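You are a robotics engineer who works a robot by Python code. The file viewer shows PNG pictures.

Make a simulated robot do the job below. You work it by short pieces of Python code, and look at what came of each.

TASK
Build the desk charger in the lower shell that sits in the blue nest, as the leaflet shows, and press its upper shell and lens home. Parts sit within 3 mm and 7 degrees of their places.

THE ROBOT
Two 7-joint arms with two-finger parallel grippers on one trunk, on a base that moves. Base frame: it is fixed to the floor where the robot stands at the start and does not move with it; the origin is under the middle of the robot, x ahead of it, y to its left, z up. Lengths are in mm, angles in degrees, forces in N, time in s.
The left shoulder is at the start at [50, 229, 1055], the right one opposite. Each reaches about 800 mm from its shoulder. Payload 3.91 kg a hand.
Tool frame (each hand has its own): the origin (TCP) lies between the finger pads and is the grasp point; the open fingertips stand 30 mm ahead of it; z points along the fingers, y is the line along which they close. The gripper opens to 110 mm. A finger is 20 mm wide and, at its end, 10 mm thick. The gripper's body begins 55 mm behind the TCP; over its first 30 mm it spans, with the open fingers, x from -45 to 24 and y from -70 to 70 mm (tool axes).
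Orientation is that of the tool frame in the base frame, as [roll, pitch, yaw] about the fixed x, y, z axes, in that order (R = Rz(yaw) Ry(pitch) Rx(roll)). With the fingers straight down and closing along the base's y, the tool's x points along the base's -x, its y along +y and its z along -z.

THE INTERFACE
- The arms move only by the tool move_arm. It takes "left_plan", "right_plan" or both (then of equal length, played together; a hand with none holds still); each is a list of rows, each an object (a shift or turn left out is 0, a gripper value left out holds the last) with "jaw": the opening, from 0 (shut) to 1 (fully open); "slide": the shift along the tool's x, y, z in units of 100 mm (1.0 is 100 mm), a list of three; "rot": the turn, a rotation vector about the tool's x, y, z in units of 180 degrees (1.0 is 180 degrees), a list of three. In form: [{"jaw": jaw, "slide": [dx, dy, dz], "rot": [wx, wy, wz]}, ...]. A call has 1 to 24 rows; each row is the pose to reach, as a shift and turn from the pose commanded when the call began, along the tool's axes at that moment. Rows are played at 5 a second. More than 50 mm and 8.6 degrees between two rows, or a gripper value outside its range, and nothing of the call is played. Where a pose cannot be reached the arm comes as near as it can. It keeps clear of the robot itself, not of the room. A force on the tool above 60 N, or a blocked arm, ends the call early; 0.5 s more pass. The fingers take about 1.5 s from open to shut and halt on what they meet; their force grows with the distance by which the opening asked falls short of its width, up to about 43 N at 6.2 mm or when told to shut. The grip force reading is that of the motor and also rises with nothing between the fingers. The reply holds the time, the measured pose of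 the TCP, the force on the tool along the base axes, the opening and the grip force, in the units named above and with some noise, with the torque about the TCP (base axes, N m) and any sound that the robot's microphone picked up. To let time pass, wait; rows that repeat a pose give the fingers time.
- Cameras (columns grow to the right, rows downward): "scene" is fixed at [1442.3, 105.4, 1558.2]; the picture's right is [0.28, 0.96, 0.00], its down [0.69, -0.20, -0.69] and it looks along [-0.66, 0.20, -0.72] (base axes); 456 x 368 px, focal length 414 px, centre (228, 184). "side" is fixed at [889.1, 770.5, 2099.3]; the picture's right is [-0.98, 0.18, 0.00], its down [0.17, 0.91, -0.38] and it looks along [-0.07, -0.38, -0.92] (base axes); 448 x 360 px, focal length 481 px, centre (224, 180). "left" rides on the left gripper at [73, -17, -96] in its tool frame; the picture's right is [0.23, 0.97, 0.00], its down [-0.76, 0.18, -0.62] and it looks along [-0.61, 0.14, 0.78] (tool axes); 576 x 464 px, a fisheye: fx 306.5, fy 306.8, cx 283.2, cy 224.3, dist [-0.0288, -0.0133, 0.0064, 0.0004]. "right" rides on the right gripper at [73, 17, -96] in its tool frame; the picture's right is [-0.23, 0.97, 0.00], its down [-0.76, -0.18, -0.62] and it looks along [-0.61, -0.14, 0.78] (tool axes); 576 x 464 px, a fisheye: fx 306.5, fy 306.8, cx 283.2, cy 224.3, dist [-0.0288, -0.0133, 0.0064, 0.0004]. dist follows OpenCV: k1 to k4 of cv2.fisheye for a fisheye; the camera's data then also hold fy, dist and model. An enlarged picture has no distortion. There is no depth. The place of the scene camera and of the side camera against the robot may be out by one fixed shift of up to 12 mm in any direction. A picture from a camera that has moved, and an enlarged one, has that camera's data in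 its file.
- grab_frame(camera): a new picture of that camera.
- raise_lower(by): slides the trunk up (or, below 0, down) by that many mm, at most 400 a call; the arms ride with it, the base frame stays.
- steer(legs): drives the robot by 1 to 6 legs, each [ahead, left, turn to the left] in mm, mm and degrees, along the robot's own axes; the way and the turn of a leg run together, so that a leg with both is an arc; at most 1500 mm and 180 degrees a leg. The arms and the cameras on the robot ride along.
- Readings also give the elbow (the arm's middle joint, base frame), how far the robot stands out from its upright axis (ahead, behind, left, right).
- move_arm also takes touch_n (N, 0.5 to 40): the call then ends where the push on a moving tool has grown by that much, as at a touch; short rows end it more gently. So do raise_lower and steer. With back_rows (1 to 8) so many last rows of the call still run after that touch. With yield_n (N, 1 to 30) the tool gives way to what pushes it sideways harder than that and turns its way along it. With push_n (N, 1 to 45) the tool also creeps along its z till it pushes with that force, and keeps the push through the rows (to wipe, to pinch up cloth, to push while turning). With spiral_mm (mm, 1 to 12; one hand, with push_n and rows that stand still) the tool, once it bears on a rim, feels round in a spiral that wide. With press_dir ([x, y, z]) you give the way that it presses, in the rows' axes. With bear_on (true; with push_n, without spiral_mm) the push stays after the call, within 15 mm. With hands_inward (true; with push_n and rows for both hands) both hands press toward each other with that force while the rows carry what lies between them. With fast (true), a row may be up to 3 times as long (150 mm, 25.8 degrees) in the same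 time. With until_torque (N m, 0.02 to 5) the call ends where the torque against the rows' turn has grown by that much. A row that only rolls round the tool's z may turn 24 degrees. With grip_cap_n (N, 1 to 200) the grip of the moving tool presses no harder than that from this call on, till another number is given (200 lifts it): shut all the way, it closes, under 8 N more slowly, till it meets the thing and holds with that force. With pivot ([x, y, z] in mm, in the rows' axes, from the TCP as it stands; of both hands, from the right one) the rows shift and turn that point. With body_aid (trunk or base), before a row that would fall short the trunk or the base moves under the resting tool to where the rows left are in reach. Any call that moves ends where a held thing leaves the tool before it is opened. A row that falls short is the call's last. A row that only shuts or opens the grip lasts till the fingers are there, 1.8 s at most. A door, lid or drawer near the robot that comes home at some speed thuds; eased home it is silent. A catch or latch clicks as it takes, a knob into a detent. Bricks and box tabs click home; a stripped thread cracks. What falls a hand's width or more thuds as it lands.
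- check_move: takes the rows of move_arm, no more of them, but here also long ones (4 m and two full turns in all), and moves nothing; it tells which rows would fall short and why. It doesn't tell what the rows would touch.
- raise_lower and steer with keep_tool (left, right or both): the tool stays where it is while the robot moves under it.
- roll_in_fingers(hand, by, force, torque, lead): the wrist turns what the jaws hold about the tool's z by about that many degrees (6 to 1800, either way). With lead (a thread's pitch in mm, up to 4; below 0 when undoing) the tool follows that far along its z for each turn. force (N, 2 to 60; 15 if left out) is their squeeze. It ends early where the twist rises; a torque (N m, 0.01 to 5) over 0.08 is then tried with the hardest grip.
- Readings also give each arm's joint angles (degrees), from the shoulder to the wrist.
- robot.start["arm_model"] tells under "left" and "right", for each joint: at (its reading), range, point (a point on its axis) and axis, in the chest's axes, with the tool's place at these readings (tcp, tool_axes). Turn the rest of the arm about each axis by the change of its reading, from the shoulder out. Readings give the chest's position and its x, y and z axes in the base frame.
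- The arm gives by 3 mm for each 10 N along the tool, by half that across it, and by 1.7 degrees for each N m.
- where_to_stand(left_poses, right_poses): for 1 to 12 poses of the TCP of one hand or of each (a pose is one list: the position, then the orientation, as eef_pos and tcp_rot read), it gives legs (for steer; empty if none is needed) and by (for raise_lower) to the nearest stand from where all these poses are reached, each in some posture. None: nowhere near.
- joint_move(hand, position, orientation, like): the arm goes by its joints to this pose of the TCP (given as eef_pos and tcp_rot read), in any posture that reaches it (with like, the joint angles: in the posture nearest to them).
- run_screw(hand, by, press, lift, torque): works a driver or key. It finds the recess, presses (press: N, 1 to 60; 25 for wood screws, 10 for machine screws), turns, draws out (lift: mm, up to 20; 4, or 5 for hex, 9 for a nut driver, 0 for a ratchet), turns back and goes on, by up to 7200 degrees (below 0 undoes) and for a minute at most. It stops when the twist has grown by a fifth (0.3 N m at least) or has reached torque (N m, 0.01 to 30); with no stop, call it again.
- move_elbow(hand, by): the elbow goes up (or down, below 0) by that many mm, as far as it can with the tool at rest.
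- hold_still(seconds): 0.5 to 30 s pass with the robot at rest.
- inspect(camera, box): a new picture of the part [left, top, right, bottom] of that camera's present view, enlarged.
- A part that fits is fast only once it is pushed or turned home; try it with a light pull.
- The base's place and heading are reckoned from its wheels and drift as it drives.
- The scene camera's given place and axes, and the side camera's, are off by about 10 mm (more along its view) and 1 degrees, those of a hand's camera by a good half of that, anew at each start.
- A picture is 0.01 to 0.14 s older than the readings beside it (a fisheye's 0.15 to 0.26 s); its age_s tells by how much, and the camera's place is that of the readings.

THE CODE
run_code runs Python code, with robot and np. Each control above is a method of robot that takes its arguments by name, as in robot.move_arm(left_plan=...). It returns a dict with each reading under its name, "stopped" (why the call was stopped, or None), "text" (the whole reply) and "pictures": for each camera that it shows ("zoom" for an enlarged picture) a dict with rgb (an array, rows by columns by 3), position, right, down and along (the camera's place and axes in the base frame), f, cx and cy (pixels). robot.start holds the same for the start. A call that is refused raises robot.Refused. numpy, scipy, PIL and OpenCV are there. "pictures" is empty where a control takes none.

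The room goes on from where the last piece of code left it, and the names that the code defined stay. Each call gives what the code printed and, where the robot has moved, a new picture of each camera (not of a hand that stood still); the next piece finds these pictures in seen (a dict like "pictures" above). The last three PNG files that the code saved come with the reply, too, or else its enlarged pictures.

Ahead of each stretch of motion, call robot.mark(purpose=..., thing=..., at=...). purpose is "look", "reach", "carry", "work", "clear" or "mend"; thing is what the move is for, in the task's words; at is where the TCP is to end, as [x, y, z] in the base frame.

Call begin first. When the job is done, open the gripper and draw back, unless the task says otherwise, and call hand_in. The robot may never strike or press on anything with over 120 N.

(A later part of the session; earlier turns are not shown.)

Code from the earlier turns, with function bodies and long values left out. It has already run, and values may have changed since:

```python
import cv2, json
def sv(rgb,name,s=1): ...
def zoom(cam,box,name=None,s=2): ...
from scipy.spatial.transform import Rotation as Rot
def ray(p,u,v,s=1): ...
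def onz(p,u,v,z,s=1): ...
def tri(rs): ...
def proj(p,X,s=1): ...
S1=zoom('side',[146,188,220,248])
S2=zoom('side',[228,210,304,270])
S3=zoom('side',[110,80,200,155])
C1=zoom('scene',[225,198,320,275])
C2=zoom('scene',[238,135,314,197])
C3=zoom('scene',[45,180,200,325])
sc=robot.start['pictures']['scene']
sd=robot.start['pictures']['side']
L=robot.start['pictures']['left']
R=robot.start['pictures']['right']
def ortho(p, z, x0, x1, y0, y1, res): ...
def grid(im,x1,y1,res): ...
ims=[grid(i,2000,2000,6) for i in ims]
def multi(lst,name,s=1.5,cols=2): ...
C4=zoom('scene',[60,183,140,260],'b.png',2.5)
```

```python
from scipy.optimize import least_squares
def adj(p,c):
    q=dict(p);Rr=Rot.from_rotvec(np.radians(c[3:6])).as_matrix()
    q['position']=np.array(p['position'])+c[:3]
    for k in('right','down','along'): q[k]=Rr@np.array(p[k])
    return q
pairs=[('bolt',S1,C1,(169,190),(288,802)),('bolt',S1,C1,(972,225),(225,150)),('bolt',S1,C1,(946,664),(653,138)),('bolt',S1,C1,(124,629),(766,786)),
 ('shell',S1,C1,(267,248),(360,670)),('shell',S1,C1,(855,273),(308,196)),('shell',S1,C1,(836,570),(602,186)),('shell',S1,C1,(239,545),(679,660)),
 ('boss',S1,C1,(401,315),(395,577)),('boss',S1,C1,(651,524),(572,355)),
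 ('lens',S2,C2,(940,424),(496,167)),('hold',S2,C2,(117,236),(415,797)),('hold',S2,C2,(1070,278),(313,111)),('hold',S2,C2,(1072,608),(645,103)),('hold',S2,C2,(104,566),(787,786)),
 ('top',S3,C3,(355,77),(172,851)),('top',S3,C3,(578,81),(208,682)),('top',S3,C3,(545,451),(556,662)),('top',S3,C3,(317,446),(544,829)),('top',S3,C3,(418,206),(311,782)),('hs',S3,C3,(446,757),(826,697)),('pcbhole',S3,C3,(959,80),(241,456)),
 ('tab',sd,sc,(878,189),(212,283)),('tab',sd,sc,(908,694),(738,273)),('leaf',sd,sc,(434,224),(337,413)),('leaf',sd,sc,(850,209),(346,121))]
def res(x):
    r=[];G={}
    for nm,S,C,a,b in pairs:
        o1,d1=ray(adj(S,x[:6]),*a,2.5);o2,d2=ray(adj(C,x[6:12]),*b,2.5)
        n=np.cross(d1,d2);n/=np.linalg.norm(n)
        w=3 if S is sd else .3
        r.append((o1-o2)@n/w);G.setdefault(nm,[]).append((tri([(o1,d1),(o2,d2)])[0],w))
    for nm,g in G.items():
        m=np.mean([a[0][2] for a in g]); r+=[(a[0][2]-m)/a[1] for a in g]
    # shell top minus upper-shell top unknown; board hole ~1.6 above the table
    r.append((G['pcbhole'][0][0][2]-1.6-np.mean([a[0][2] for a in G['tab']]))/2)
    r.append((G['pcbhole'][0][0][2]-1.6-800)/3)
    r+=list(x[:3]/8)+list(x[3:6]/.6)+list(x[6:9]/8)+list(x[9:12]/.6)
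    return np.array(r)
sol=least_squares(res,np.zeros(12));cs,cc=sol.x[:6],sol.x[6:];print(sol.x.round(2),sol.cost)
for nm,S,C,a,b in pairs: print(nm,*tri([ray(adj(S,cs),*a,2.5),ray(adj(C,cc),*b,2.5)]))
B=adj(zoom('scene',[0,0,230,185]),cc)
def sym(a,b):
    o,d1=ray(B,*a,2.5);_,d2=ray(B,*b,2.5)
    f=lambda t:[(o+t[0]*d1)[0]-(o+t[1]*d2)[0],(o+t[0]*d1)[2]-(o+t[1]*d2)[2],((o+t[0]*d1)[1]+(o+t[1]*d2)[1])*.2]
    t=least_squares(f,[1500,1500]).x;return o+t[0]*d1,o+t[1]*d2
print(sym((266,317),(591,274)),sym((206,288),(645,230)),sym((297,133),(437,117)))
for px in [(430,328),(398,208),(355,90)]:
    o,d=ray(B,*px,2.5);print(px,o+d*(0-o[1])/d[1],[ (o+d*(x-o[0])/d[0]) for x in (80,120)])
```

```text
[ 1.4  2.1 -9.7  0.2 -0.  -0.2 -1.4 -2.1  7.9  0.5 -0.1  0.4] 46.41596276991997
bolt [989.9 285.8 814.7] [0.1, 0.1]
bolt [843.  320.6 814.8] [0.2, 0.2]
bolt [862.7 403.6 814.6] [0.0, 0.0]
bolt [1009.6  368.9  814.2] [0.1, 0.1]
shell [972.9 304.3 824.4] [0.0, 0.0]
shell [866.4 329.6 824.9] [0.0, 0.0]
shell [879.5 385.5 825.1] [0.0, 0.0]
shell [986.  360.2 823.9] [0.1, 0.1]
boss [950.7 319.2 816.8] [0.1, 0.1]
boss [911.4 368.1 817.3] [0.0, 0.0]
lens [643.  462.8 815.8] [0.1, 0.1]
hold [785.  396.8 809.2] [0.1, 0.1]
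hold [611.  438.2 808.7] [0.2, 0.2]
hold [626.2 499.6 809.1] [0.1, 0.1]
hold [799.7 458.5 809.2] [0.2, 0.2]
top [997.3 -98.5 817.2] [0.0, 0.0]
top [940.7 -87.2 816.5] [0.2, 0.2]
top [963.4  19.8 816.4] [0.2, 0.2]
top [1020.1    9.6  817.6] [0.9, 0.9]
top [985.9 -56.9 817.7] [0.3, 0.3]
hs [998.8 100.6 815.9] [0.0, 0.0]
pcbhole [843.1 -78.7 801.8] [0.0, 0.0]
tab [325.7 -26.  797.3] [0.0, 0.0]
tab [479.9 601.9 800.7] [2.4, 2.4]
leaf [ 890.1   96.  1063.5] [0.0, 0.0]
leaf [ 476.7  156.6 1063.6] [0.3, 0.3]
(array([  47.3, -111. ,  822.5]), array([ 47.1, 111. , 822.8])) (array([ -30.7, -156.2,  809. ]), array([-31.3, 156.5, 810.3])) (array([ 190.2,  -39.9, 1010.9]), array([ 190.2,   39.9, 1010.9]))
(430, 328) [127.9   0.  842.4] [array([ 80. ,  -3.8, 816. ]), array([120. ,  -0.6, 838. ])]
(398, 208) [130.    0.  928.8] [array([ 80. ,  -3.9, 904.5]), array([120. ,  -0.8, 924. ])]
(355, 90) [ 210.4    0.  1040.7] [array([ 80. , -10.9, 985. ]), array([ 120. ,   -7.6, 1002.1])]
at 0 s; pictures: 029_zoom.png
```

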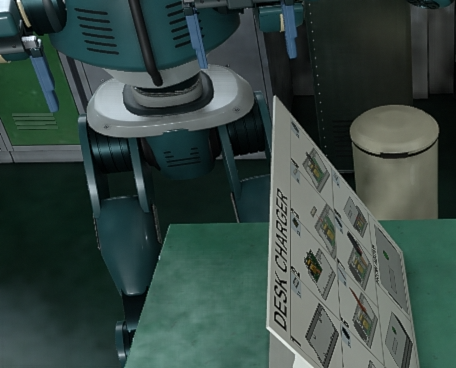

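```python
ang=np.radians(-13.3);U=np.array([np.cos(ang),np.sin(ang),0]);V=np.array([np.sin(ang),-np.cos(ang),0]);T0=np.array([479.9,601.9,0])
def uv(P): P=np.array(P,float)-T0; return np.array([P@U,P@V,P[2]])
def xy(u,v,z=0): return T0+u*U+v*V+np.array([0,0,z])
C4a=adj(C4,cc)
for nm,px,z in [('b++',(199,841),801.8),('b-+',(512,843),801.8),('b--',(566,636),801.8),('b+-',(263,633),801.8),('h',(223,820),801.8),('h',(540,652),801.8),('in bot',(621,232),800),('in bot',(660,133),800),('in bot',(533,225),800)]:
    P=onz(C4a,*px,z,2.5);print(nm,P,uv(P))
for z in (816,818,820,822):print(z,[onz(C4a,*px,z,2.5) for px in [(602,165),(641,67),(511,160),(553,61)]])
for z in (814,816,818):print(z,[onz(C4a,*px,z,2.5) for px in [(327,705),(432,705),(448,624),(346,624)]])
for nm,P in [('shell',(926.2,344.9,824.6)),('top',(980.4,-39.1,817)),('hs',(998.8,100.6,816)),('lens',(643,462.8,815.8)),('tab',(325.7,-26,800)),('leaf',(890,96,1063)),('leaf',(476.7,156.6,1063))]: print(nm,uv(P))
sda=adj(sd,cs)
for px in [(42,65),(0,264),(363,278)]:print(uv(onz(sda,*px,800)))
print('box',[uv(onz(sda,*px,800,2.5)) for px in [(228,523),(236,355),(70,532)]],[uv(onz(sda,*px,z,2.5)) for px in [(193,484),(203,298)] for z in (950,1000,1050)])
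AM=robot.start['arm_model']
def fk(h,q):
    m=AM[h];Rr=np.eye(3);t=np.zeros(3);pts=[]
    for i in range(7):
        p=np.array(m['point'][i]);a=np.array(m['axis'][i]);a=a/np.linalg.norm(a)
        Ri=Rot.from_rotvec(a*np.radians(q[i]-m['at'][i])).as_matrix()
        pts.append(Rr@p+t)
        t=t+Rr@(p-Ri@p);Rr=Rr@Ri
    return Rr@np.array(m['tcp'])+t,Rr@np.array(m['tool_axes']).T,pts
def Rdown(yaw,tilt=0):
    # yaw: direction of the tool x axis; tilt about tool y
    return Rot.from_euler('z',yaw,degrees=True).as_matrix()@np.diag([1,-1,-1.])@Rot.from_euler('y',tilt,degrees=True).as_matrix()
def ik(h,P,Rt,q0=None,chest=1054.7):
    m=AM[h];q0=np.array(m['at'] if q0 is None else q0,float);lo,hi=np.array(m['range']).T
    q0=np.clip(q0,lo+.1,hi-.1)
    P=np.array(P,float)-[0,0,chest]
    def f(q):
        p,Rr,_=fk(h,q);return np.r_[p-P,Rot.from_matrix(Rr@Rt.T).as_rotvec()*300,(q-q0)*.003]
    s=least_squares(f,q0,bounds=(lo,hi));return s.x,round(float(np.linalg.norm(s.fun[:6])),1),fk(h,s.x)[2][3]+[0,0,chest]
def loc(st,P,yaw):
    a=np.radians(st[2]);c,s=np.cos(a),np.sin(a);d=np.array(P,float)-[st[0],st[1],0]
    return np.array([c*d[0]+s*d[1],-s*d[0]+c*d[1],d[2]]),yaw-st[2]
stA=[*xy(420,900)[:2],76.7];stB=[*xy(390,-190)[:2],-103.3]
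for st,h,nm,P,yaw,tl in [(stA,'left','board',xy(489,560,840),-103,0),(stA,'right','inlet',xy(348,553,840),-13,0),(stA,'right','inlet',xy(348,553,840),-103,0),(stA,'right','inlet',xy(348,553,840),167,0),
  (stB,'left','board',xy(498,149,850),167,0),(stB,'left','fuse',xy(260,105,840),167,0),(stB,'left','hs',xy(625,368,835),167,0),(stB,'left','hs',xy(625,368,835),-103,0),(stB,'left','hs in',xy(490,140,850),-103,0),(stB,'left','hs in',xy(490,140,850),77,0),
  (stB,'right','inlet',xy(545,149,850),-13,0),(stB,'right','inlet',xy(545,149,850),167,0),(stB,'right','inlet',xy(545,149,850),77,0),(stB,'left','top',xy(639,500,835),-103,0),(stB,'left','top',xy(639,500,835),-103,15),(stB,'left','top',xy(639,500,835),-103,25)]:
    p,y=loc(st,P,yaw);print(h,nm,p,y,*ik(h,p,Rdown(y,tl)))
```

```text
b++ [846.3 -82.3 801.8] [513.9 581.6 801.8]
b-+ [862.2 -27.2 801.8] [516.8 524.2 801.8]
b-- [817.  -14.3 801.8] [469.8 522.2 801.8]
b+- [800.7 -69.6 801.8] [466.7 579.7 801.8]
h [842.7 -78.  801.8] [509.4 578.2 801.8]
h [819.5 -19.3 801.8] [473.4 526.4 801.8]
in bot [714.    3.5 800. ] [365.5 528.5 800. ]
in bot [688.3  13.4 800. ] [338.1 524.8 800. ]
in bot [707.3 -13.7 800. ] [362.9 546.8 800. ]
816 [array([709.8,   3.2, 816. ]), array([684.1,  13.1, 816. ]), array([703.4, -14.4, 816. ]), array([677.5,  -4.3, 816. ])]
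818 [array([711.7,   3.5, 818. ]), array([686.1,  13.3, 818. ]), array([705.4, -14.1, 818. ]), array([679.5,  -4. , 818. ])]
820 [array([713.7,   3.8, 820. ]), array([688.1,  13.5, 820. ]), array([707.3, -13.8, 820. ]), array([681.5,  -3.8, 820. ])]
822 [array([715.6,   4. , 822. ]), array([690.2,  13.8, 822. ]), array([709.3, -13.5, 822. ]), array([683.6,  -3.5, 822. ])]
814 [array([831.1, -56. , 814. ]), array([836.3, -37.4, 814. ]), array([818.1, -33.5, 814. ]), array([812.9, -51.9, 814. ])]
816 [array([832.7, -55.6, 816. ]), array([837.9, -37. , 816. ]), array([819.8, -33.1, 816. ]), array([814.6, -51.5, 816. ])]
818 [array([834.3, -55.2, 818. ]), array([839.5, -36.6, 818. ]), array([821.4, -32.8, 818. ]), array([816.3, -51.1, 818. ])]
shell [493.5 147.4 824.6]
top [634.5 508.7 817. ]
hs [620.3 368.5 816. ]
lens [190.7  97.8 815.8]
tab [ -5.6 646.5 800. ]
leaf [ 515.5  398.  1063. ]
leaf [  99.3  434.1 1063. ]
[985.8 640.3 800. ]
[977.7  -5.1 800. ]
[ -0.8   1.2 800. ]
box [array([754.7, 161.5, 800. ]), array([776.9, 373. , 800. ]), array([931.1, 142.8, 800. ])] [array([750.5, 152.2, 950. ]), array([ 733.4,  134.1, 1000. ]), array([ 716.3,  116. , 1050. ]), array([774.2, 366.1, 950. ]), array([ 756. ,  338.6, 1000. ]), array([ 737.9,  311.1, 1050. ])]
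left board [340. -69. 840.] -179.7 [ 83.9   4.1 -88.8 101.6 -95.9  91.9 -82.3] 0.0 [ 358.9  230.9 1021.9]
right inlet [347.  72. 840.] -89.7 [  91.7    3.2  -96.   100.8  -90.    83.9 -172. ] 6.1 [ 360.6 -226.4 1061.7]
right inlet [347.  72. 840.] -179.7 [ 83.6   3.6 -88.5  99.8 -96.1  92.2 -84.3] 0.0 [ 358.8 -228.3 1020.6]
right inlet [347.  72. 840.] 90.3 [ 79.9   3.4 -85.   99.8 -99.2  95.9   5.2] 0.0 [ 356.2 -227.4 1002.1]
left board [339. 108. 850.] 270.3 [ 77.5  37.9 -79.9 125.8 -96.7  97.6  -3.1] 0.0 [ 301.3  403.9 1002.4]
left fuse [ 295. -130.  840.] 270.3 [ 81.8  -8.2 -88.2  96.7 -97.7  93.9  14.8] 0.0 [ 351.   164.9 1012.2]
left hs [558. 235. 835.] 270.3 [ 82.6  37.2 -83.3  74.8 -96.2  90.6 -52.5] 0.0 [ 307.1  400.6 1023.9]
left hs [558. 235. 835.] 0.29999999999999716 [ 165.6  -23.  -147.   140.7 -146.     5.6 -172. ] 315.3 [ 136.4   97.9 1322.7]
left hs in [330. 100. 850.] 0.29999999999999716 [ 163.7  -23.  -147.   133.2 -164.   -18.8 -156.1] 65.7 [ 145.2   97.9 1319.7]
left hs in [330. 100. 850.] 180.3 [ 80.3  36.7 -83.1 126.9 -95.6  95.5 -90.3] 0.0 [ 307.   398.5 1013.2]
right inlet [339. 155. 850.] 90.3 [ 84.6 -11.9 -87.8  83.8 -95.6  92.7   5.2] 0.0 [ 348.  -145.4 1027.6]
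right inlet [339. 155. 850.] 270.3 [  90.5  -11.7  -93.1   85.6  -90.    86.8 -172. ] 8.4 [ 349.6 -146.7 1056.1]
right inlet [339. 155. 850.] 180.3 [ 86.6 -11.9 -89.5  83.8 -93.4  90.8 -84.7] 0.0 [ 348.7 -145.5 1037. ]
left top [690. 249. 835.] 0.29999999999999716 [  83.4   11.7 -147.     2.  -164.   -85.6 -172. ] 281.7 [ 351.8  281.  1002.8]
left top [690. 249. 835.] 0.29999999999999716 [  83.1   11.2 -147.     2.  -164.   -74.  -172. ] 287.9 [ 352.   278.6 1001.2]
left top [690. 249. 835.] 0.29999999999999716 [  82.6   10.6 -147.     2.  -164.   -65.4 -172. ] 294.3 [351.9 275.6 998.3]
at 0 s; pictures: none, as the robot has not moved
```

```python
from scipy.spatial.transform import Slerp
ST={k:v for k,v in robot.start.items() if k not in('pictures','text')}
JAW={'left':1.,'right':1.}
def upd(r):
    for k,v in r.items():
        if k not in('pictures','text'): ST[k]=v
    return r
def pose(h): return np.array(ST[h+'_eef_pos'],float),Rot.from_euler('xyz',ST[h+'_tcp_rot'],degrees=True).as_matrix()
def yawof(Rm): return np.degrees(np.arctan2(Rm[1,0],Rm[0,0]))
def row(P0,R0,P,Rm,jaw=None):
    d={'slide':[float(a) for a in R0.T@(np.array(P)-P0)/100],'rot':[float(a) for a in Rot.from_matrix(R0.T@Rm).as_rotvec()/np.pi]}
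    if jaw is not None:d['jaw']=float(np.clip(jaw,0,1))
    return d
def curve(h,wps,blend=40,start=None):
    # wps: list of (P,R); returns dense samples with rounded corners
    P0,R0=start or pose(h);Ps=[P0]+[np.array(w[0],float) for w in wps];Rs=[R0]+[w[1] for w in wps]
    X=[np.r_[Ps[0],0]]+[np.r_[p,i+1] for i,p in enumerate(Ps[1:])]
    pts=[X[0]]
    for i in range(1,len(X)-1):
        a,b,c=X[i-1],X[i],X[i+1];la=np.linalg.norm((b-a)[:3])+1e-6;lc=np.linalg.norm((c-b)[:3])+1e-6
        p=b+(a-b)*min(.5,blend/la);q=b+(c-b)*min(.5,blend/lc)
        pts+=list(np.linspace(pts[-1],p,30)[1:]);pts+=[(1-t)**2*p+2*t*(1-t)*b+t*t*q for t in np.linspace(0,1,20)[1:]]
    pts+=list(np.linspace(pts[-1],X[-1],30)[1:]);pts=np.array(pts)
    sl=Slerp(range(len(Rs)),Rot.from_matrix(np.array(Rs)))
    return pts,sl
def plan(h,wps,v=200,w=38,jaw=None,n=None,blend=40,jspan=(0,1),nmin=2):
    P0,R0=pose(h);pts,sl=curve(h,wps,blend);rr=sl(np.clip(pts[:,3],0,len(wps)))
    dt=np.maximum(np.linalg.norm(np.diff(pts[:,:3],axis=0),axis=1)/v,np.degrees((rr[1:]*rr[:-1].inv()).magnitude())/w)+1e-9
    T=np.r_[0,np.cumsum(dt)];need=T[-1]*5
    if n is None:n=max(nmin,int(np.ceil(need+1.6)))
    k=np.arange(n);sp=np.minimum(np.minimum((k+.7)/1.7,(n-k-.4)/2.2),1);sp=np.maximum(sp,.2);s=np.cumsum(sp)/sp.sum()
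    rows=[];j0=JAW[h]
    for i,f in enumerate(s):
        x=np.array([np.interp(f*T[-1],T,pts[:,c]) for c in range(4)])
        j=None if jaw is None else j0+(jaw-j0)*np.clip(((i+1)/n-jspan[0])/(jspan[1]-jspan[0]),0,1)
        rows.append(row(P0,R0,x[:3],sl(np.clip(x[3],0,len(wps))).as_matrix(),j))
    return rows
def show(r,hs=('left','right')):
    for h in hs:
        P,Rm=pose(h);print(h,P,'yaw %.2f'%yawof(Rm),'z',(Rm[:,2]*57.3).round(1)[:2],'F',ST[h+'_force'],'T',ST[h+'_ft_torque'],'gap',ST[h+'_finger_gap'],'grip',ST[h+'_grip_force'],'q',np.array(ST[h+'_joint angles']).round(0))
    ex={k:v for k,v in r.items() if k not in robot.start and k not in('pictures','text')}
    print('t',r.get('time_s'),'stopped:',r.get('stopped'),ex)
def go(h,wps,v=200,w=38,jaw=None,n=None,blend=40,jspan=(0,1),**kw):
    rows=plan(h,wps,v,w,jaw,n,blend,jspan)
    r=upd(robot.move_arm(**{h+'_plan':rows},**kw))
    if jaw is not None:JAW[h]=jaw
    show(r,[h]);return r
def chk(h,wps):
    P0,R0=pose(h);r=robot.check_move(**{h+'_plan':[row(P0,R0,*w) for w in wps]});return r['text']
print('USB',uv(onz(adj(sd,cs),206,251,814)),'fuse',uv(onz(adj(S2,cs),594,407,816,2.5)),'barrier',uv(onz(adj(S2,cs),260,386,820,2.5)))
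for vv in (-170,-240):
  stB=[*xy(390,vv)[:2],-103.3]
  for h,nm,P,yaw,tl in [('left','fuse',xy(275,100,840),167,0),('left','hs',xy(620,368,838),77,0),('right','usb',xy(440,50,838),110,0),('left','usb',xy(440,50,838),110,0),('right','inlet',xy(545,147,845),-13,0),('right','lens',xy(190,98,840),77,0),('left','top',xy(634,500,835),77,0),('left','top',xy(634,500,835),77,20),('left','top',xy(634,500,835),77,-20)]:
    p,y=loc(stB,P,yaw);print(vv,h,nm,p,y%360,tl,chk(h,[(p+[0,0,80],Rdown(y,tl)),(p,Rdown(y,tl))])[:330])
```

```text
USB [422.6  52.4 814. ] fuse [254.8  98.2 816. ] barrier [316.9  98.3 820. ]
-170 left fuse [ 270. -115.  840.] 270.3 0 every row is in reach
-170 left hs [538. 230. 838.] 180.3 0 every row is in reach
-170 right usb [220.  50. 838.] 213.3 0 right hand would fall short: row 1, 2 (row 1: the arm would meet the robot's body; short by 32.0 mm and 3.0 degrees; the last pose is in reach with the trunk moved by 100.0 mm; with body_aid the robot looks for a place from which the rows are in reach)
-170 left usb [220.  50. 838.] 213.3 0 every row is in reach
-170 right inlet [317. 155. 845.] 90.3 0 right hand would fall short: row 1, 2 (row 1: the arm would meet the other arm; short by 135.0 mm and 33.0 degrees; the last pose is in reach with the trunk moved by 50.0 mm; with body_aid the robot looks for a place from which the rows are in reach)
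-170 right lens [ 268. -200.  840.] 180.3 0 right hand would fall short: row 2 (row 2: joint 4 at its end (1 is at the shoulder); short by 71.0 mm and 0.0 degrees; the last pose is in reach with the trunk moved by 50.0 mm; with body_aid the robot looks for a place from which the rows are in reach)
-170 left top [670. 244. 835.] 180.3 0 left hand would fall short: row 1, 2 (row 1: joint 7 at its end (1 is at the shoulder); short by 14.0 mm and 0.0 degrees; no clear posture reaches the last pose from here; it does with the base 100.0 mm ahead and 0.0 to the left; it does with the tool turned by [21.0, -21.0, 0.0] degrees about the base axes; with body_aid the ro
-170 left top [670. 244. 835.] 180.3 20 left hand would fall short: row 1, 2 (row 1: joint 7 at its end (1 is at the shoulder); short by 77.0 mm and 4.0 degrees; no clear posture reaches the last pose from here; it does with the base 200.0 mm ahead and 0.0 to the left; with body_aid the robot looks for a place from which the rows are in reach)
-170 left top [670. 244. 835.] 180.3 -20 every row is in reach
-240 left fuse [ 340. -115.  840.] 270.3 0 left hand would fall short: row 1, 2 (row 1: the arm would meet the other arm; short by 43.0 mm and 13.0 degrees; the last pose is in reach with the trunk moved by 50.0 mm; with body_aid the robot looks for a place from which the rows are in reach)
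-240 left hs [608. 230. 838.] 180.3 0 every row is in reach
-240 right usb [290.  50. 838.] 213.3 0 right hand would fall short: row 1, 2 (row 1: the arm would meet the other arm; short by 18.0 mm and 2.0 degrees; another posture of the arm reaches the last pose; with body_aid the robot looks for a place from which the rows are in reach)
-240 left usb [290.  50. 838.] 213.3 0 every row is in reach
-240 right inlet [387. 155. 845.] 90.3 0 right hand would fall short: row 1, 2 (row 1: the arm would meet the other arm; short by 85.0 mm and 21.0 degrees; another posture of the arm reaches the last pose; with body_aid the robot looks for a place from which the rows are in reach)
-240 right lens [ 338. -200.  840.] 180.3 0 every row is in reach
-240 left top [740. 244. 835.] 180.3 0 left hand would fall short: row 1, 2 (row 1: joint 7 at its end (1 is at the shoulder); short by 92.0 mm and 0.0 degrees; no clear posture reaches the last pose from here; it does with the base 200.0 mm ahead and 0.0 to the left; with body_aid the robot looks for a place from which the rows are in reach)
-240 left top [740. 244. 835.] 180.3 20 left hand would fall short: row 1, 2 (row 1: joint 7 at its end (1 is at the shoulder); short by 145.0 mm and 6.0 degrees; no clear posture reaches the last pose from here; it does with the base 200.0 mm ahead and 0.0 to the left; with body_aid the robot looks for a place from which the rows are in reach)
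-240 left top [740. 244. 835.] 180.3 -20 left hand would fall short: row 1, 2 (row 1: joint 7 at its end (1 is at the shoulder); short by 22.0 mm and 1.0 degrees; no clear posture reaches the last pose from here; it does with the base 100.0 mm ahead and 0.0 to the left; it does with the tool turned by [0.0, -30.0, 0.0] degrees about the base axes; with body_aid the rob
at 0 s; pictures: scene, side
```

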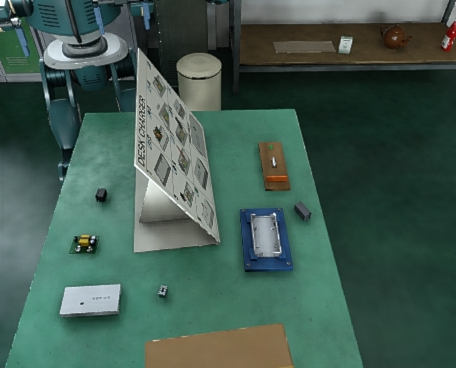

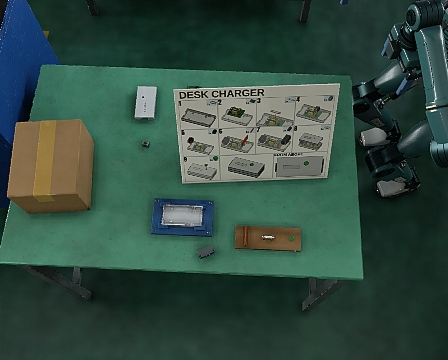

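```python
F0=multi([('left',[90,155,200,265]),('left',[365,200,475,310]),('right',[100,165,210,275]),('right',[365,120,475,230])],'a.png',1.5)
F0pose={h:pose(h) for h in('left','right')}
for p in F0: print({k:v for k,v in p.items() if k!='rgb'},p['rgb'].shape)
```

```text
{'position': array([ 250.5,  123.2, 1166.9]), 'right': array([-0.2,  1. , -0. ]), 'down': array([0.8, 0.2, 0.6]), 'along': array([ 0.6,  0.1, -0.8]), 'f': 1194.8, 'cx': 909.5, 'cy': 356.7, 'age_s': 0.182} (576, 576, 3)
{'position': array([ 250.5,  123.2, 1166.9]), 'right': array([-0.2,  1. , -0. ]), 'down': array([0.8, 0.2, 0.6]), 'along': array([ 0.6,  0.1, -0.8]), 'f': 1177.4, 'cx': -323.7, 'cy': 142.1, 'age_s': 0.182} (576, 576, 3)
{'position': array([ 305.9, -154.5, 1159.9]), 'right': array([0.2, 1. , 0. ]), 'down': array([ 0.8, -0.2,  0.6]), 'along': array([ 0.6, -0.1, -0.8]), 'f': 1252.9, 'cx': 881.4, 'cy': 309.1, 'age_s': 0.218} (576, 576, 3)
{'position': array([ 305.9, -154.5, 1159.9]), 'right': array([0.2, 1. , 0. ]), 'down': array([ 0.8, -0.2,  0.6]), 'along': array([ 0.6, -0.1, -0.8]), 'f': 1140.9, 'cx': -312.7, 'cy': 516.7, 'age_s': 0.218} (576, 576, 3)
at 0 s; pictures: a.png
```

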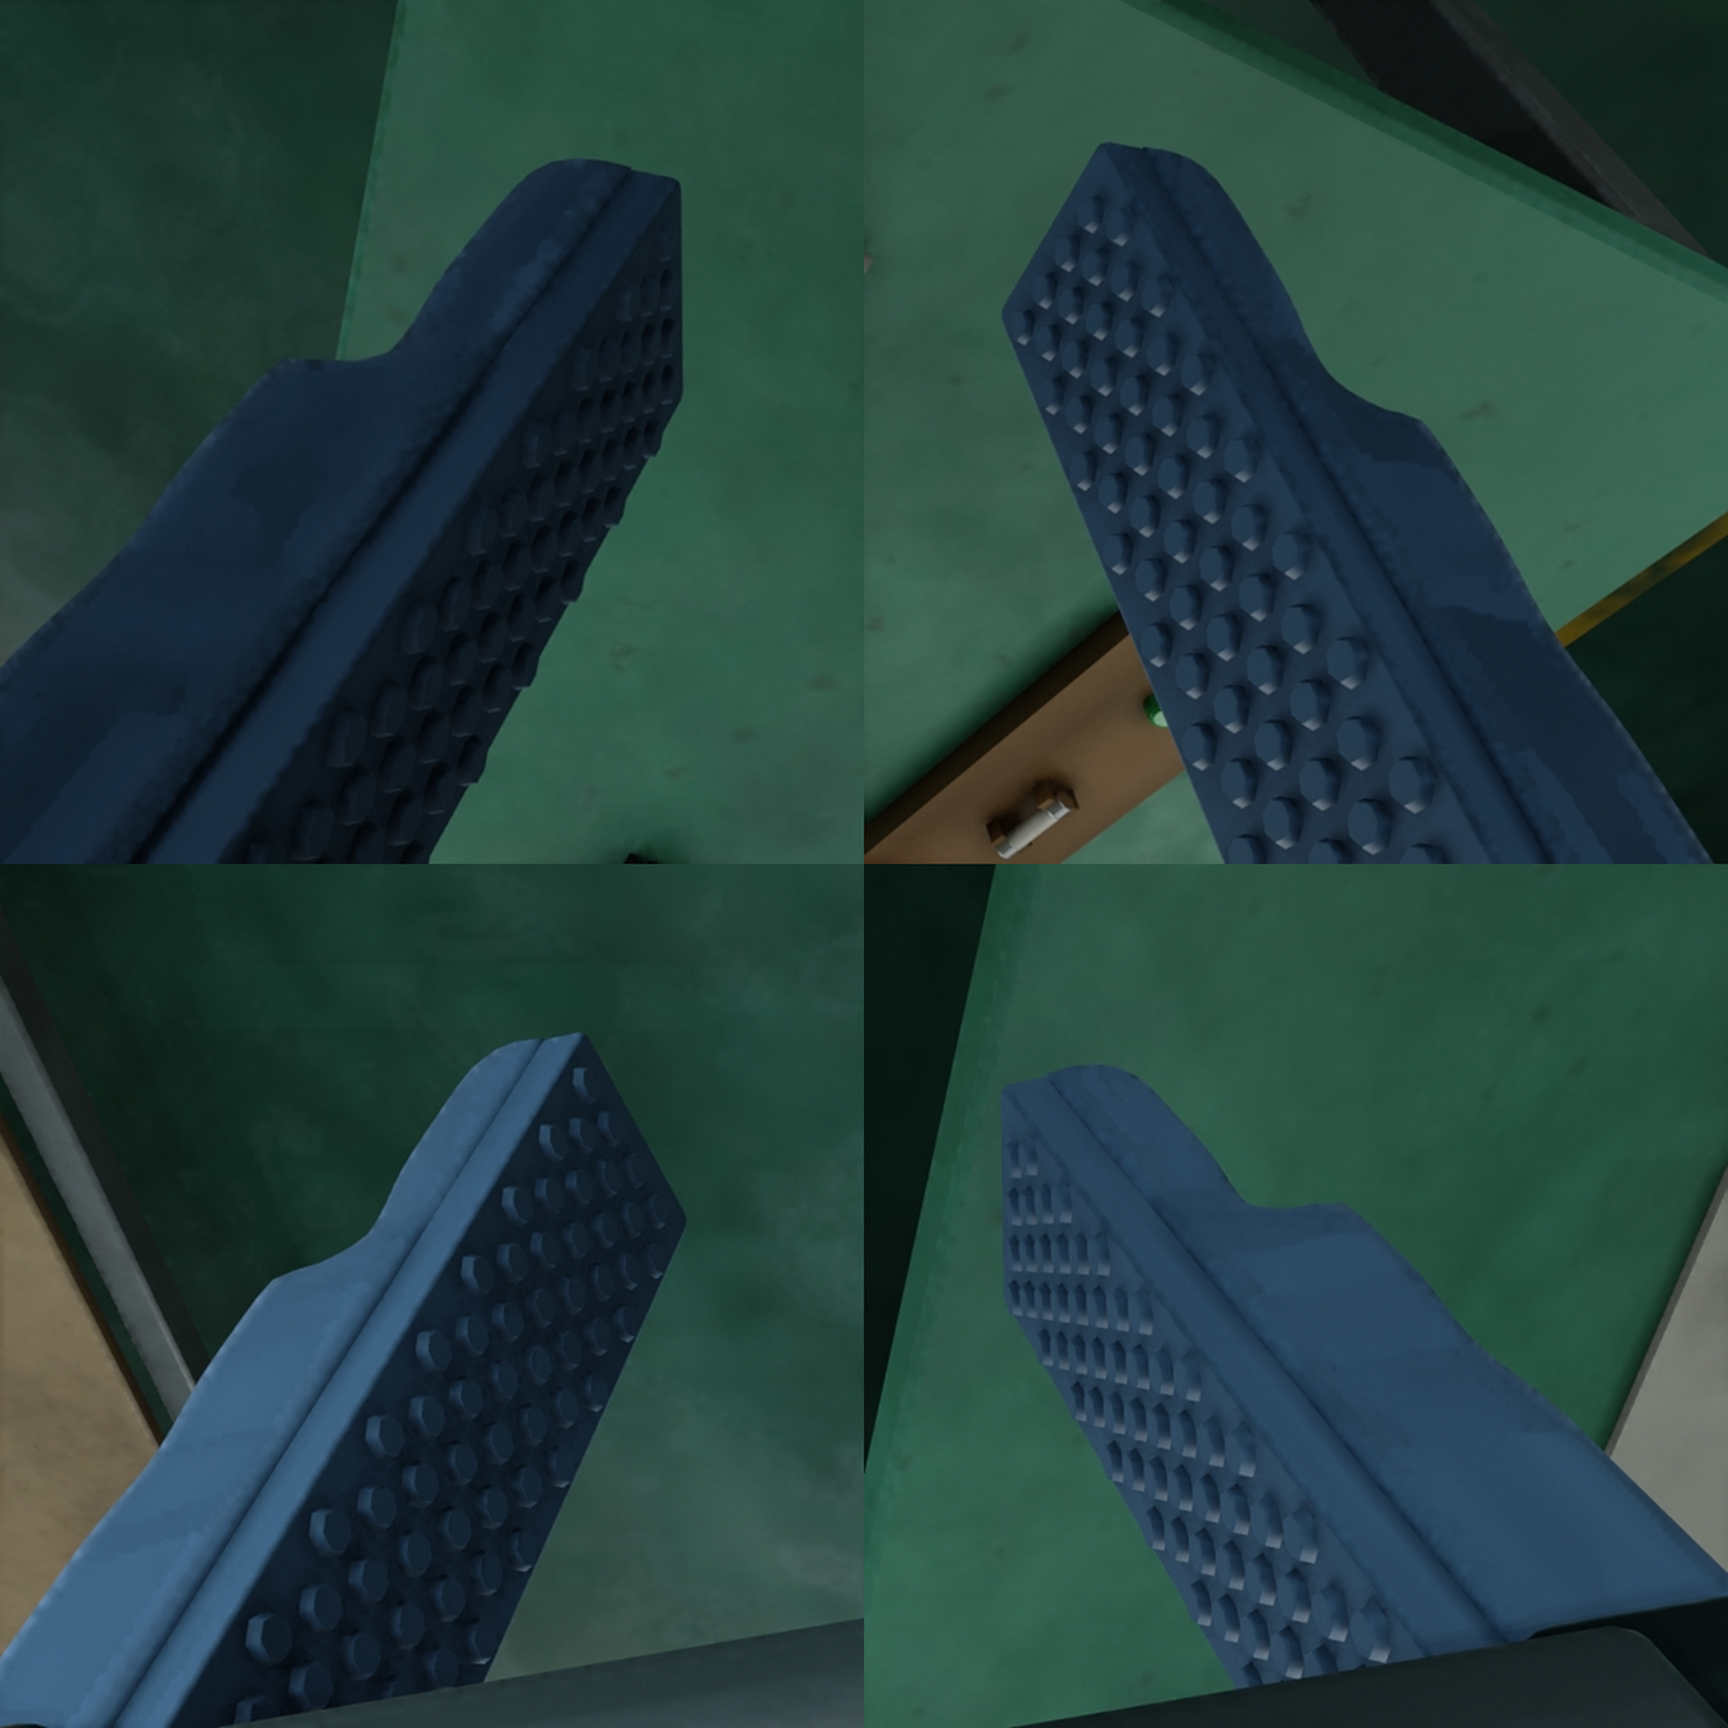

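```python
np.set_printoptions(precision=2,suppress=True,linewidth=170)
def camR(p):
    M=np.array([p['right'],p['down'],p['along']],float).T;u_,_,v_=np.linalg.svd(M);return u_@v_
MOUNT={}
for h in('left','right'):
    P,Rm=F0pose[h];p=robot.start['pictures'][h]
    MOUNT[h]=(Rm.T@(p['position']-P),Rm.T@camR(p));print(MOUNT[h][0],MOUNT[h][1].T.round(4).tolist())
CAL={'left':np.zeros(6),'right':np.zeros(6)}
def tool_of(p,h):
    t,Rc=MOUNT[h];Rm=camR(p)@Rc.T;return np.array(p['position'])-Rm@t,Rm
def intool(p,h,c=None):
    c=CAL[h] if c is None else c;t,Rc=MOUNT[h];q=dict(p);Rr=Rot.from_rotvec(np.radians(c[3:])).as_matrix()@Rc
    q['position']=t+c[:3];q['right'],q['down'],q['along']=Rr.T;return q
def inbase(p,h,c=None):
    P,Rm=tool_of(p,h);q=intool(p,h,c);q['position']=P+Rm@q['position']
    for k in('right','down','along'):q[k]=Rm@q[k]
    return q
FOBS={'left':[(F0[0],-1,1,110,(681/1.5,182/1.5)),(F0[0],-1,-1,110,(683/1.5,397/1.5)),(F0[1],1,1,110,(237/1.5,141/1.5)),(F0[1],1,-1,110,(137/1.5,315/1.5))],
 'right':[(F0[2],-1,1,110,(584/1.5,168/1.5)),(F0[2],-1,-1,110,(687/1.5,357/1.5)),(F0[3],1,1,110,(137/1.5,224/1.5)),(F0[3],1,-1,110,(142/1.5,440/1.5))]}
for h in FOBS:
    for p,sy,sx,g,px in FOBS[h]:
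        o,d=ray(intool(p,h),*px);print(h,sy,sx,o+d*(30-o[2])/d[2])
def fres(h,c,e):
    r=[]
    for p,sy,sx,g,px in FOBS[h]:
        r+=list((proj(intool(p,h,c),[sx*e[0],sy*(g/2+e[1]),30+e[2]])[0]-px)/p['f']*150/.15)
    return r
def f(x): return np.r_[fres('left',x[:6],x[12:]),fres('right',x[6:12],x[12:]),x[:3]/4,x[3:6]/.4,x[6:9]/4,x[9:12]/.4,(x[12]-10)/1,(x[13]-.5)/.7,x[14]/.5]
s=least_squares(f,np.r_[np.zeros(12),10,0,0]);print(s.x,s.fun[:16]);CAL['left']=s.x[:6];CAL['right']=s.x[6:12];FE=s.x[12:]
def leg(a,b):
    th=np.radians(b[2]-a[2]);d=loc(a,[b[0],b[1],0],0)[0][:2]
    M=np.eye(2) if abs(th)<1e-6 else np.array([[np.sin(th),-(1-np.cos(th))],[1-np.cos(th),np.sin(th)]])/th
    return [*[float(v) for v in np.linalg.solve(M,d)],float(b[2]-a[2])]
def sim(a,legs):
    x=np.array(a,float);out=[x.copy()]
    for l in legs:
        for k in range(60):
            t=np.radians(x[2]+l[2]/120);x+=[(l[0]*np.cos(t)-l[1]*np.sin(t))/60,(l[0]*np.sin(t)+l[1]*np.cos(t))/60,l[2]/60];out.append(x.copy())
    return np.array(out)
def drawpath(path,hands,name):
    im=np.full((900,900,3),255,np.uint8);tp=lambda P:(int(450-(P[1]-100)/4),int(450-(P[0]-300)/4))
    def poly(ps,c):cv2.polylines(im,[np.array([tp(p) for p in ps])],True,c,1)
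    poly([xy(0,0),xy(985,0),xy(985,645),xy(0,645)],(0,160,0));poly([xy(99,434),xy(515,398),xy(503,245),xy(85,283)],(0,0,0));poly([xy(-50,1560),xy(1200,1560)],(150,80,0))
    poly([xy(10,20),xy(60,20),xy(60,625),xy(10,625)],(0,0,255));cv2.circle(im,tp((-850,620)),45,(150,80,0))
    for x in path[::10]:
        c,s_=np.cos(np.radians(x[2])),np.sin(np.radians(x[2]));W=lambda q:(x[0]+c*q[0]-s_*q[1],x[1]+s_*q[0]+c*q[1])
        poly([W(q) for q in [(-295,200),(-295,-200),(0,-240),(310,-240),(310,240),(0,240)]],(150,150,255))
        for q in hands:cv2.circle(im,tp(W(q)),22,(255,0,0))
        for q in [(290,420),(290,-420)]:cv2.circle(im,tp(W(q)),17,(255,160,0))
    sv(im,name)
stA=[*xy(420,930)[:2],76.7]
w=[[.8,1.7,0],[*xy(-130,1010)[:2],22],stA]
legs=[leg(a,b) for a,b in zip(w,w[1:])];print(legs)
drawpath(sim(w[0],legs),[(322,141),(379,-172)],'a.png')
print(robot.where_to_stand(left_poses=[[*[float(a) for a in xy(489,560,840)],180,0,-103.3]])['text'])
```

```text
[ 71.83 -18.24 -95.87] [[0.2272, 0.9738, 0.0021], [-0.7625, 0.1792, -0.6217], [-0.6058, 0.1397, 0.7833]]
[ 73.16  17.86 -94.34] [[-0.2249, 0.9744, -0.0007], [-0.7628, -0.1765, -0.6221], [-0.6062, -0.1394, 0.783]]
left -1 1 [ -3.58 -55.36  30.  ]
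left -1 -1 [-24.18 -55.28  30.  ]
left 1 1 [-3.07 64.29 30.  ]
left 1 -1 [-24.01  64.75  30.  ]
right -1 1 [ 17.01 -51.9   30.  ]
right -1 -1 [ -0.81 -51.81  30.  ]
right 1 1 [17.48 51.07 30.  ]
right 1 -1 [-0.68 51.28 30.  ]
[ 6.68 -1.98  9.21  0.18  0.28  0.3  -3.57  2.22 -8.94  0.1  -0.03  0.23  9.59  0.27 -0.  ] [ 0.11 -0.6   0.03  0.64  0.61  0.26 -0.83 -0.37 -0.16 -0.1  -0.04  0.18  0.64  0.76 -0.48 -0.82]
[[51.02207193470076, -371.5426244522818, 22.0], [336.37051494334355, -469.389061174527, 54.7]]
legs: [[300.0, -375.0, 0.0]]
by: 0.0
at 0 s; pictures: scene, side, a.png
```

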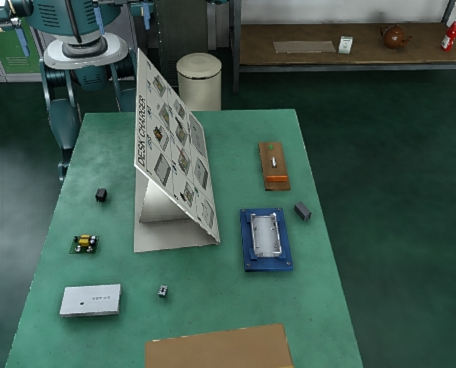

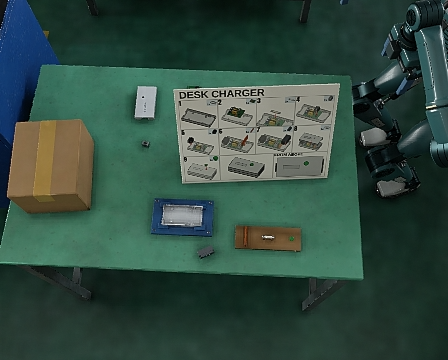

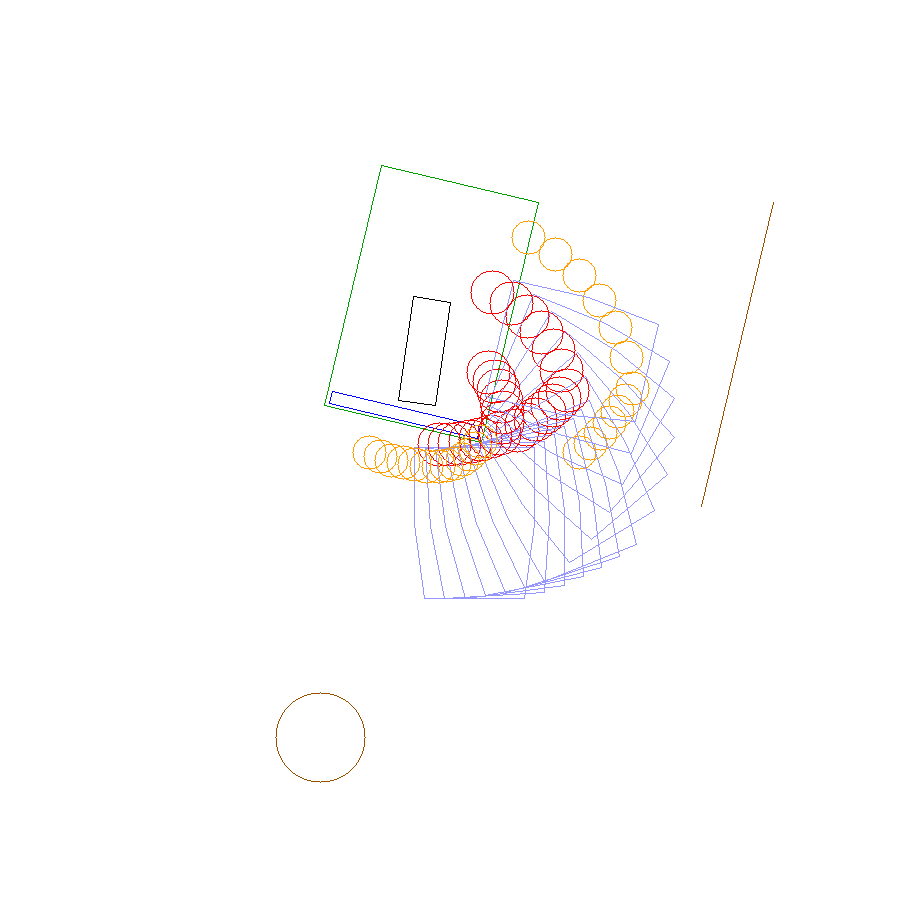

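```python
for i in range(4):
    r=robot.check_move(left_plan=[{'slide':[0,0,0]}]);print(list(r.keys())[:8],r.get('left_eef_pos'))
    p=robot.grab_frame(camera='left');print(p['pictures']['left']['position'],p.get('left_eef_pos'))
w=[[.8,1.7,0],[*xy(-130,1050)[:2],22],stA]
robot.mark(purpose='reach',thing='circuit board',at=[float(a) for a in xy(489,560,1070)])
r=upd(robot.steer(legs=[leg(w[0],w[1])]));print(r['text'],w)
```

```text
['stopped', 'text', 'every row is in reach', 'pictures'] None
[ 250.5  123.2 1166.9] None
['stopped', 'text', 'every row is in reach', 'pictures'] None
[ 250.5  123.2 1166.9] None
['stopped', 'text', 'every row is in reach', 'pictures'] None
[ 250.5  123.2 1166.9] None
['stopped', 'text', 'every row is in reach', 'pictures'] None
[ 250.5  123.2 1166.9] None
time_s: 4.2
left_eef_pos: [362.4, -136.3, 1070.2]
left_tcp_rot: [-179.9, 0.0, -158.4]
left_force: [0.3, -0.2, 1.4]
left_ft_torque: [0.01, 0.01, 0.02]
left_finger_gap: 110.2
left_grip_force: 0.1
left_joint angles: [103.8, 38.4, -62.9, 116.9, -61.8, 115.2, -92.2]
left_elbow: [239.5, 103.5, 1125.8]
right_eef_pos: [529.7, -407.8, 1065.2]
right_tcp_rot: [179.9, -0.1, -158.5]
right_force: [0.1, 0.2, -0.3]
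right_ft_torque: [-0.02, 0.02, 0.03]
right_finger_gap: 109.8
right_grip_force: 0.2
right_joint angles: [103.9, 42.3, -68.3, 108.4, -68.5, 115.2, -107.0]
right_elbow: [532.3, -674.7, 1122.9]
trunk travel left (down, up): [-275.0, 228.0]
robot x, y, heading: [114.2, -386.6, 21.6]
stands out: [424.0, 295.0, 477.0, 492.0]
chest position: [112.7, -385.4, 1054.6]
chest axes: [[0.9307, 0.3658, 0.0], [-0.3658, 0.9307, -0.0004], [-0.0001, 0.0004, 1.0]] [[0.8, 1.7, 0], [np.float64(111.83452249146887), np.float64(-390.03135058148916), 22], [np.float64(674.6888709814399), np.float64(-399.7772413016959), 76.7]]
at 4 s; pictures: scene, right, left, side
```

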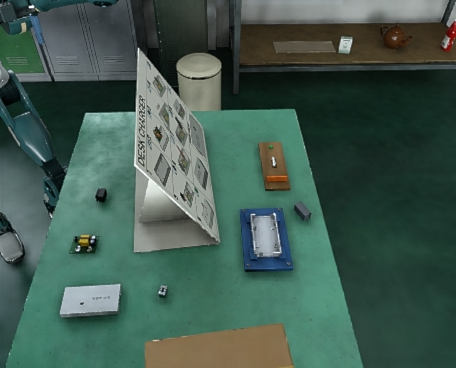

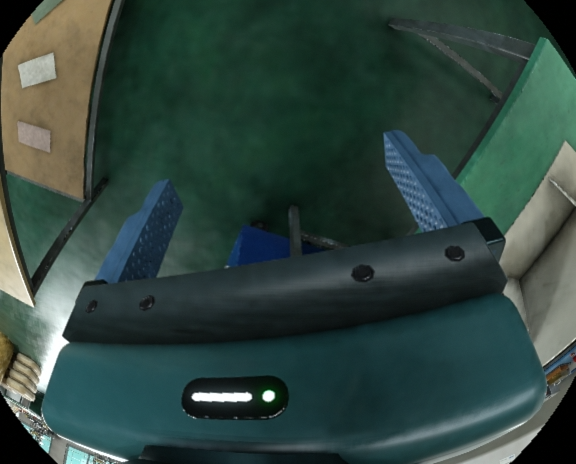

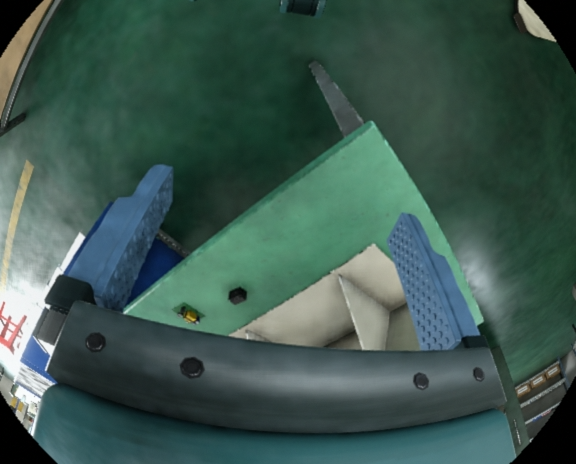

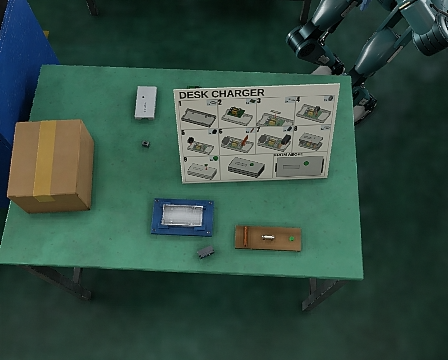

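```python
for h in('left','right'):
    P,Rm=pose(h);p=seen[h];print(h,Rm.T@(p['position']-P))
Lb=inbase(seen['left'],'left');Rb=inbase(seen['right'],'right')
print('foot',uv(onz(Lb,313,64,0)),uv(onz(Rb,389,22,0)),'far foot',uv(onz(Rb,293,208,0)),'corner',uv(onz(Lb,372,122,800)),uv(onz(Rb,541,38,800)),'inlet',uv(onz(Lb,237,295,810)))
a=ST['robot x, y, heading'];l2=leg(a,stA);pa=sim(a,[l2])
K=np.array([uv([x[0]+np.cos(np.radians(x[2]))*310-np.sin(np.radians(x[2]))*240,x[1]+np.sin(np.radians(x[2]))*310+np.cos(np.radians(x[2]))*240,0]) for x in pa[::10]]);print(K)
r=upd(robot.steer(legs=[l2]));show(r);print(ST['robot x, y, heading'],ST['chest position'])
```

```text
left [ 72.49 -17.82 -96.07]
right [ 74.62  16.6  -94.74]
foot [ 30.13 619.74   0.  ] [ 38.07 641.48   0.  ] far foot [969.57 649.87   0.  ] corner [  0.41 646.34 800.  ] [ 16.12 661.67 800.  ] inlet [357.66 542.16 810.  ]
[[-11.56 671.91   0.  ]
 [ 22.48 676.57   0.  ]
 [ 56.82 675.74   0.  ]
 [ 90.59 669.44   0.  ]
 [122.92 657.83   0.  ]
 [152.98 641.21   0.  ]
 [180.01 620.     0.  ]]
left [ 622.2  -42.2 1071.2] yaw -105.10 z [ 0.1 -0. ] F [0.4, -0.1, 1.1] T [0.0, 0.02, 0.03] gap 110.2 grip 0.0 q [104.  38. -63. 117. -62. 115. -92.]
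right [ 939.9  -70.5 1064.3] yaw -105.20 z [-0.1 -0.2] F [-0.4, -0.1, 0.9] T [0.0, 0.01, 0.0] gap 109.8 grip 0.1 q [ 104.   42.  -68.  108.  -68.  115. -107.]
t 8.8 stopped: None {'cut short': 'leg 1'}
[673.5, -387.7, 74.7] [673.1, -390.9, 1054.4]
at 9 s; pictures: scene, right, left, side
```

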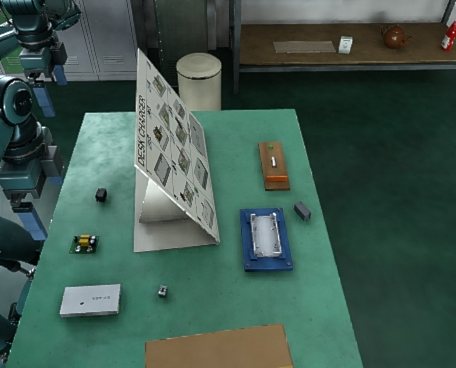

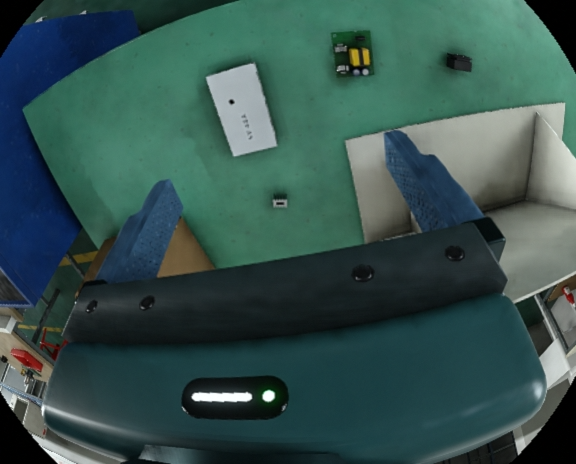

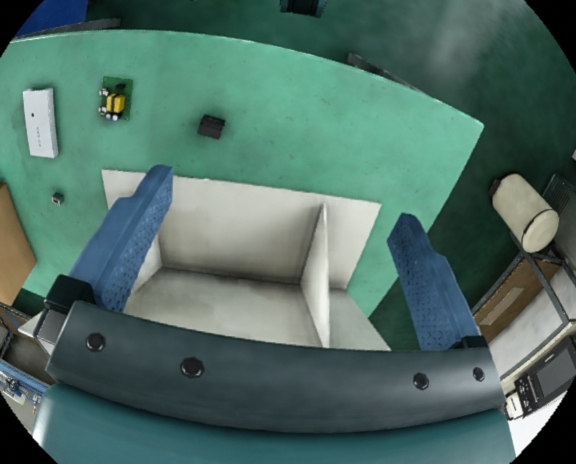

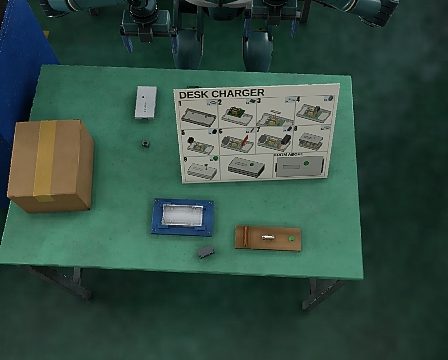

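```python
print([l for l in r['text'].split('\n') if not l.startswith(('left','right'))])
for h in('left','right'):
    P,Rm=pose(h);p=seen[h];print(h,Rm.T@(p['position']-P))
A1=multi([('left',[85,70,145,130]),('right',[322,24,382,84]),('left',[186,102,236,152]),('right',[434,38,484,88])],'a.png',1.4)
```

```text
['time_s: 8.8', 'trunk travel left (down, up): [-275.0, 228.0]', 'robot x, y, heading: [673.5, -387.7, 74.7]', 'stands out: [424.0, 295.0, 476.0, 492.0]', 'chest position: [673.1, -390.9, 1054.4]', 'chest axes: [[0.2622, 0.965, -0.0001], [-0.965, 0.2622, 0.0002], [0.0002, 0.0, 1.0]]', 'cut short: leg 1']
left [ 72.97 -17.26 -95.37]
right [ 73.72  17.02 -96.31]
at 9 s; pictures: a.png
```

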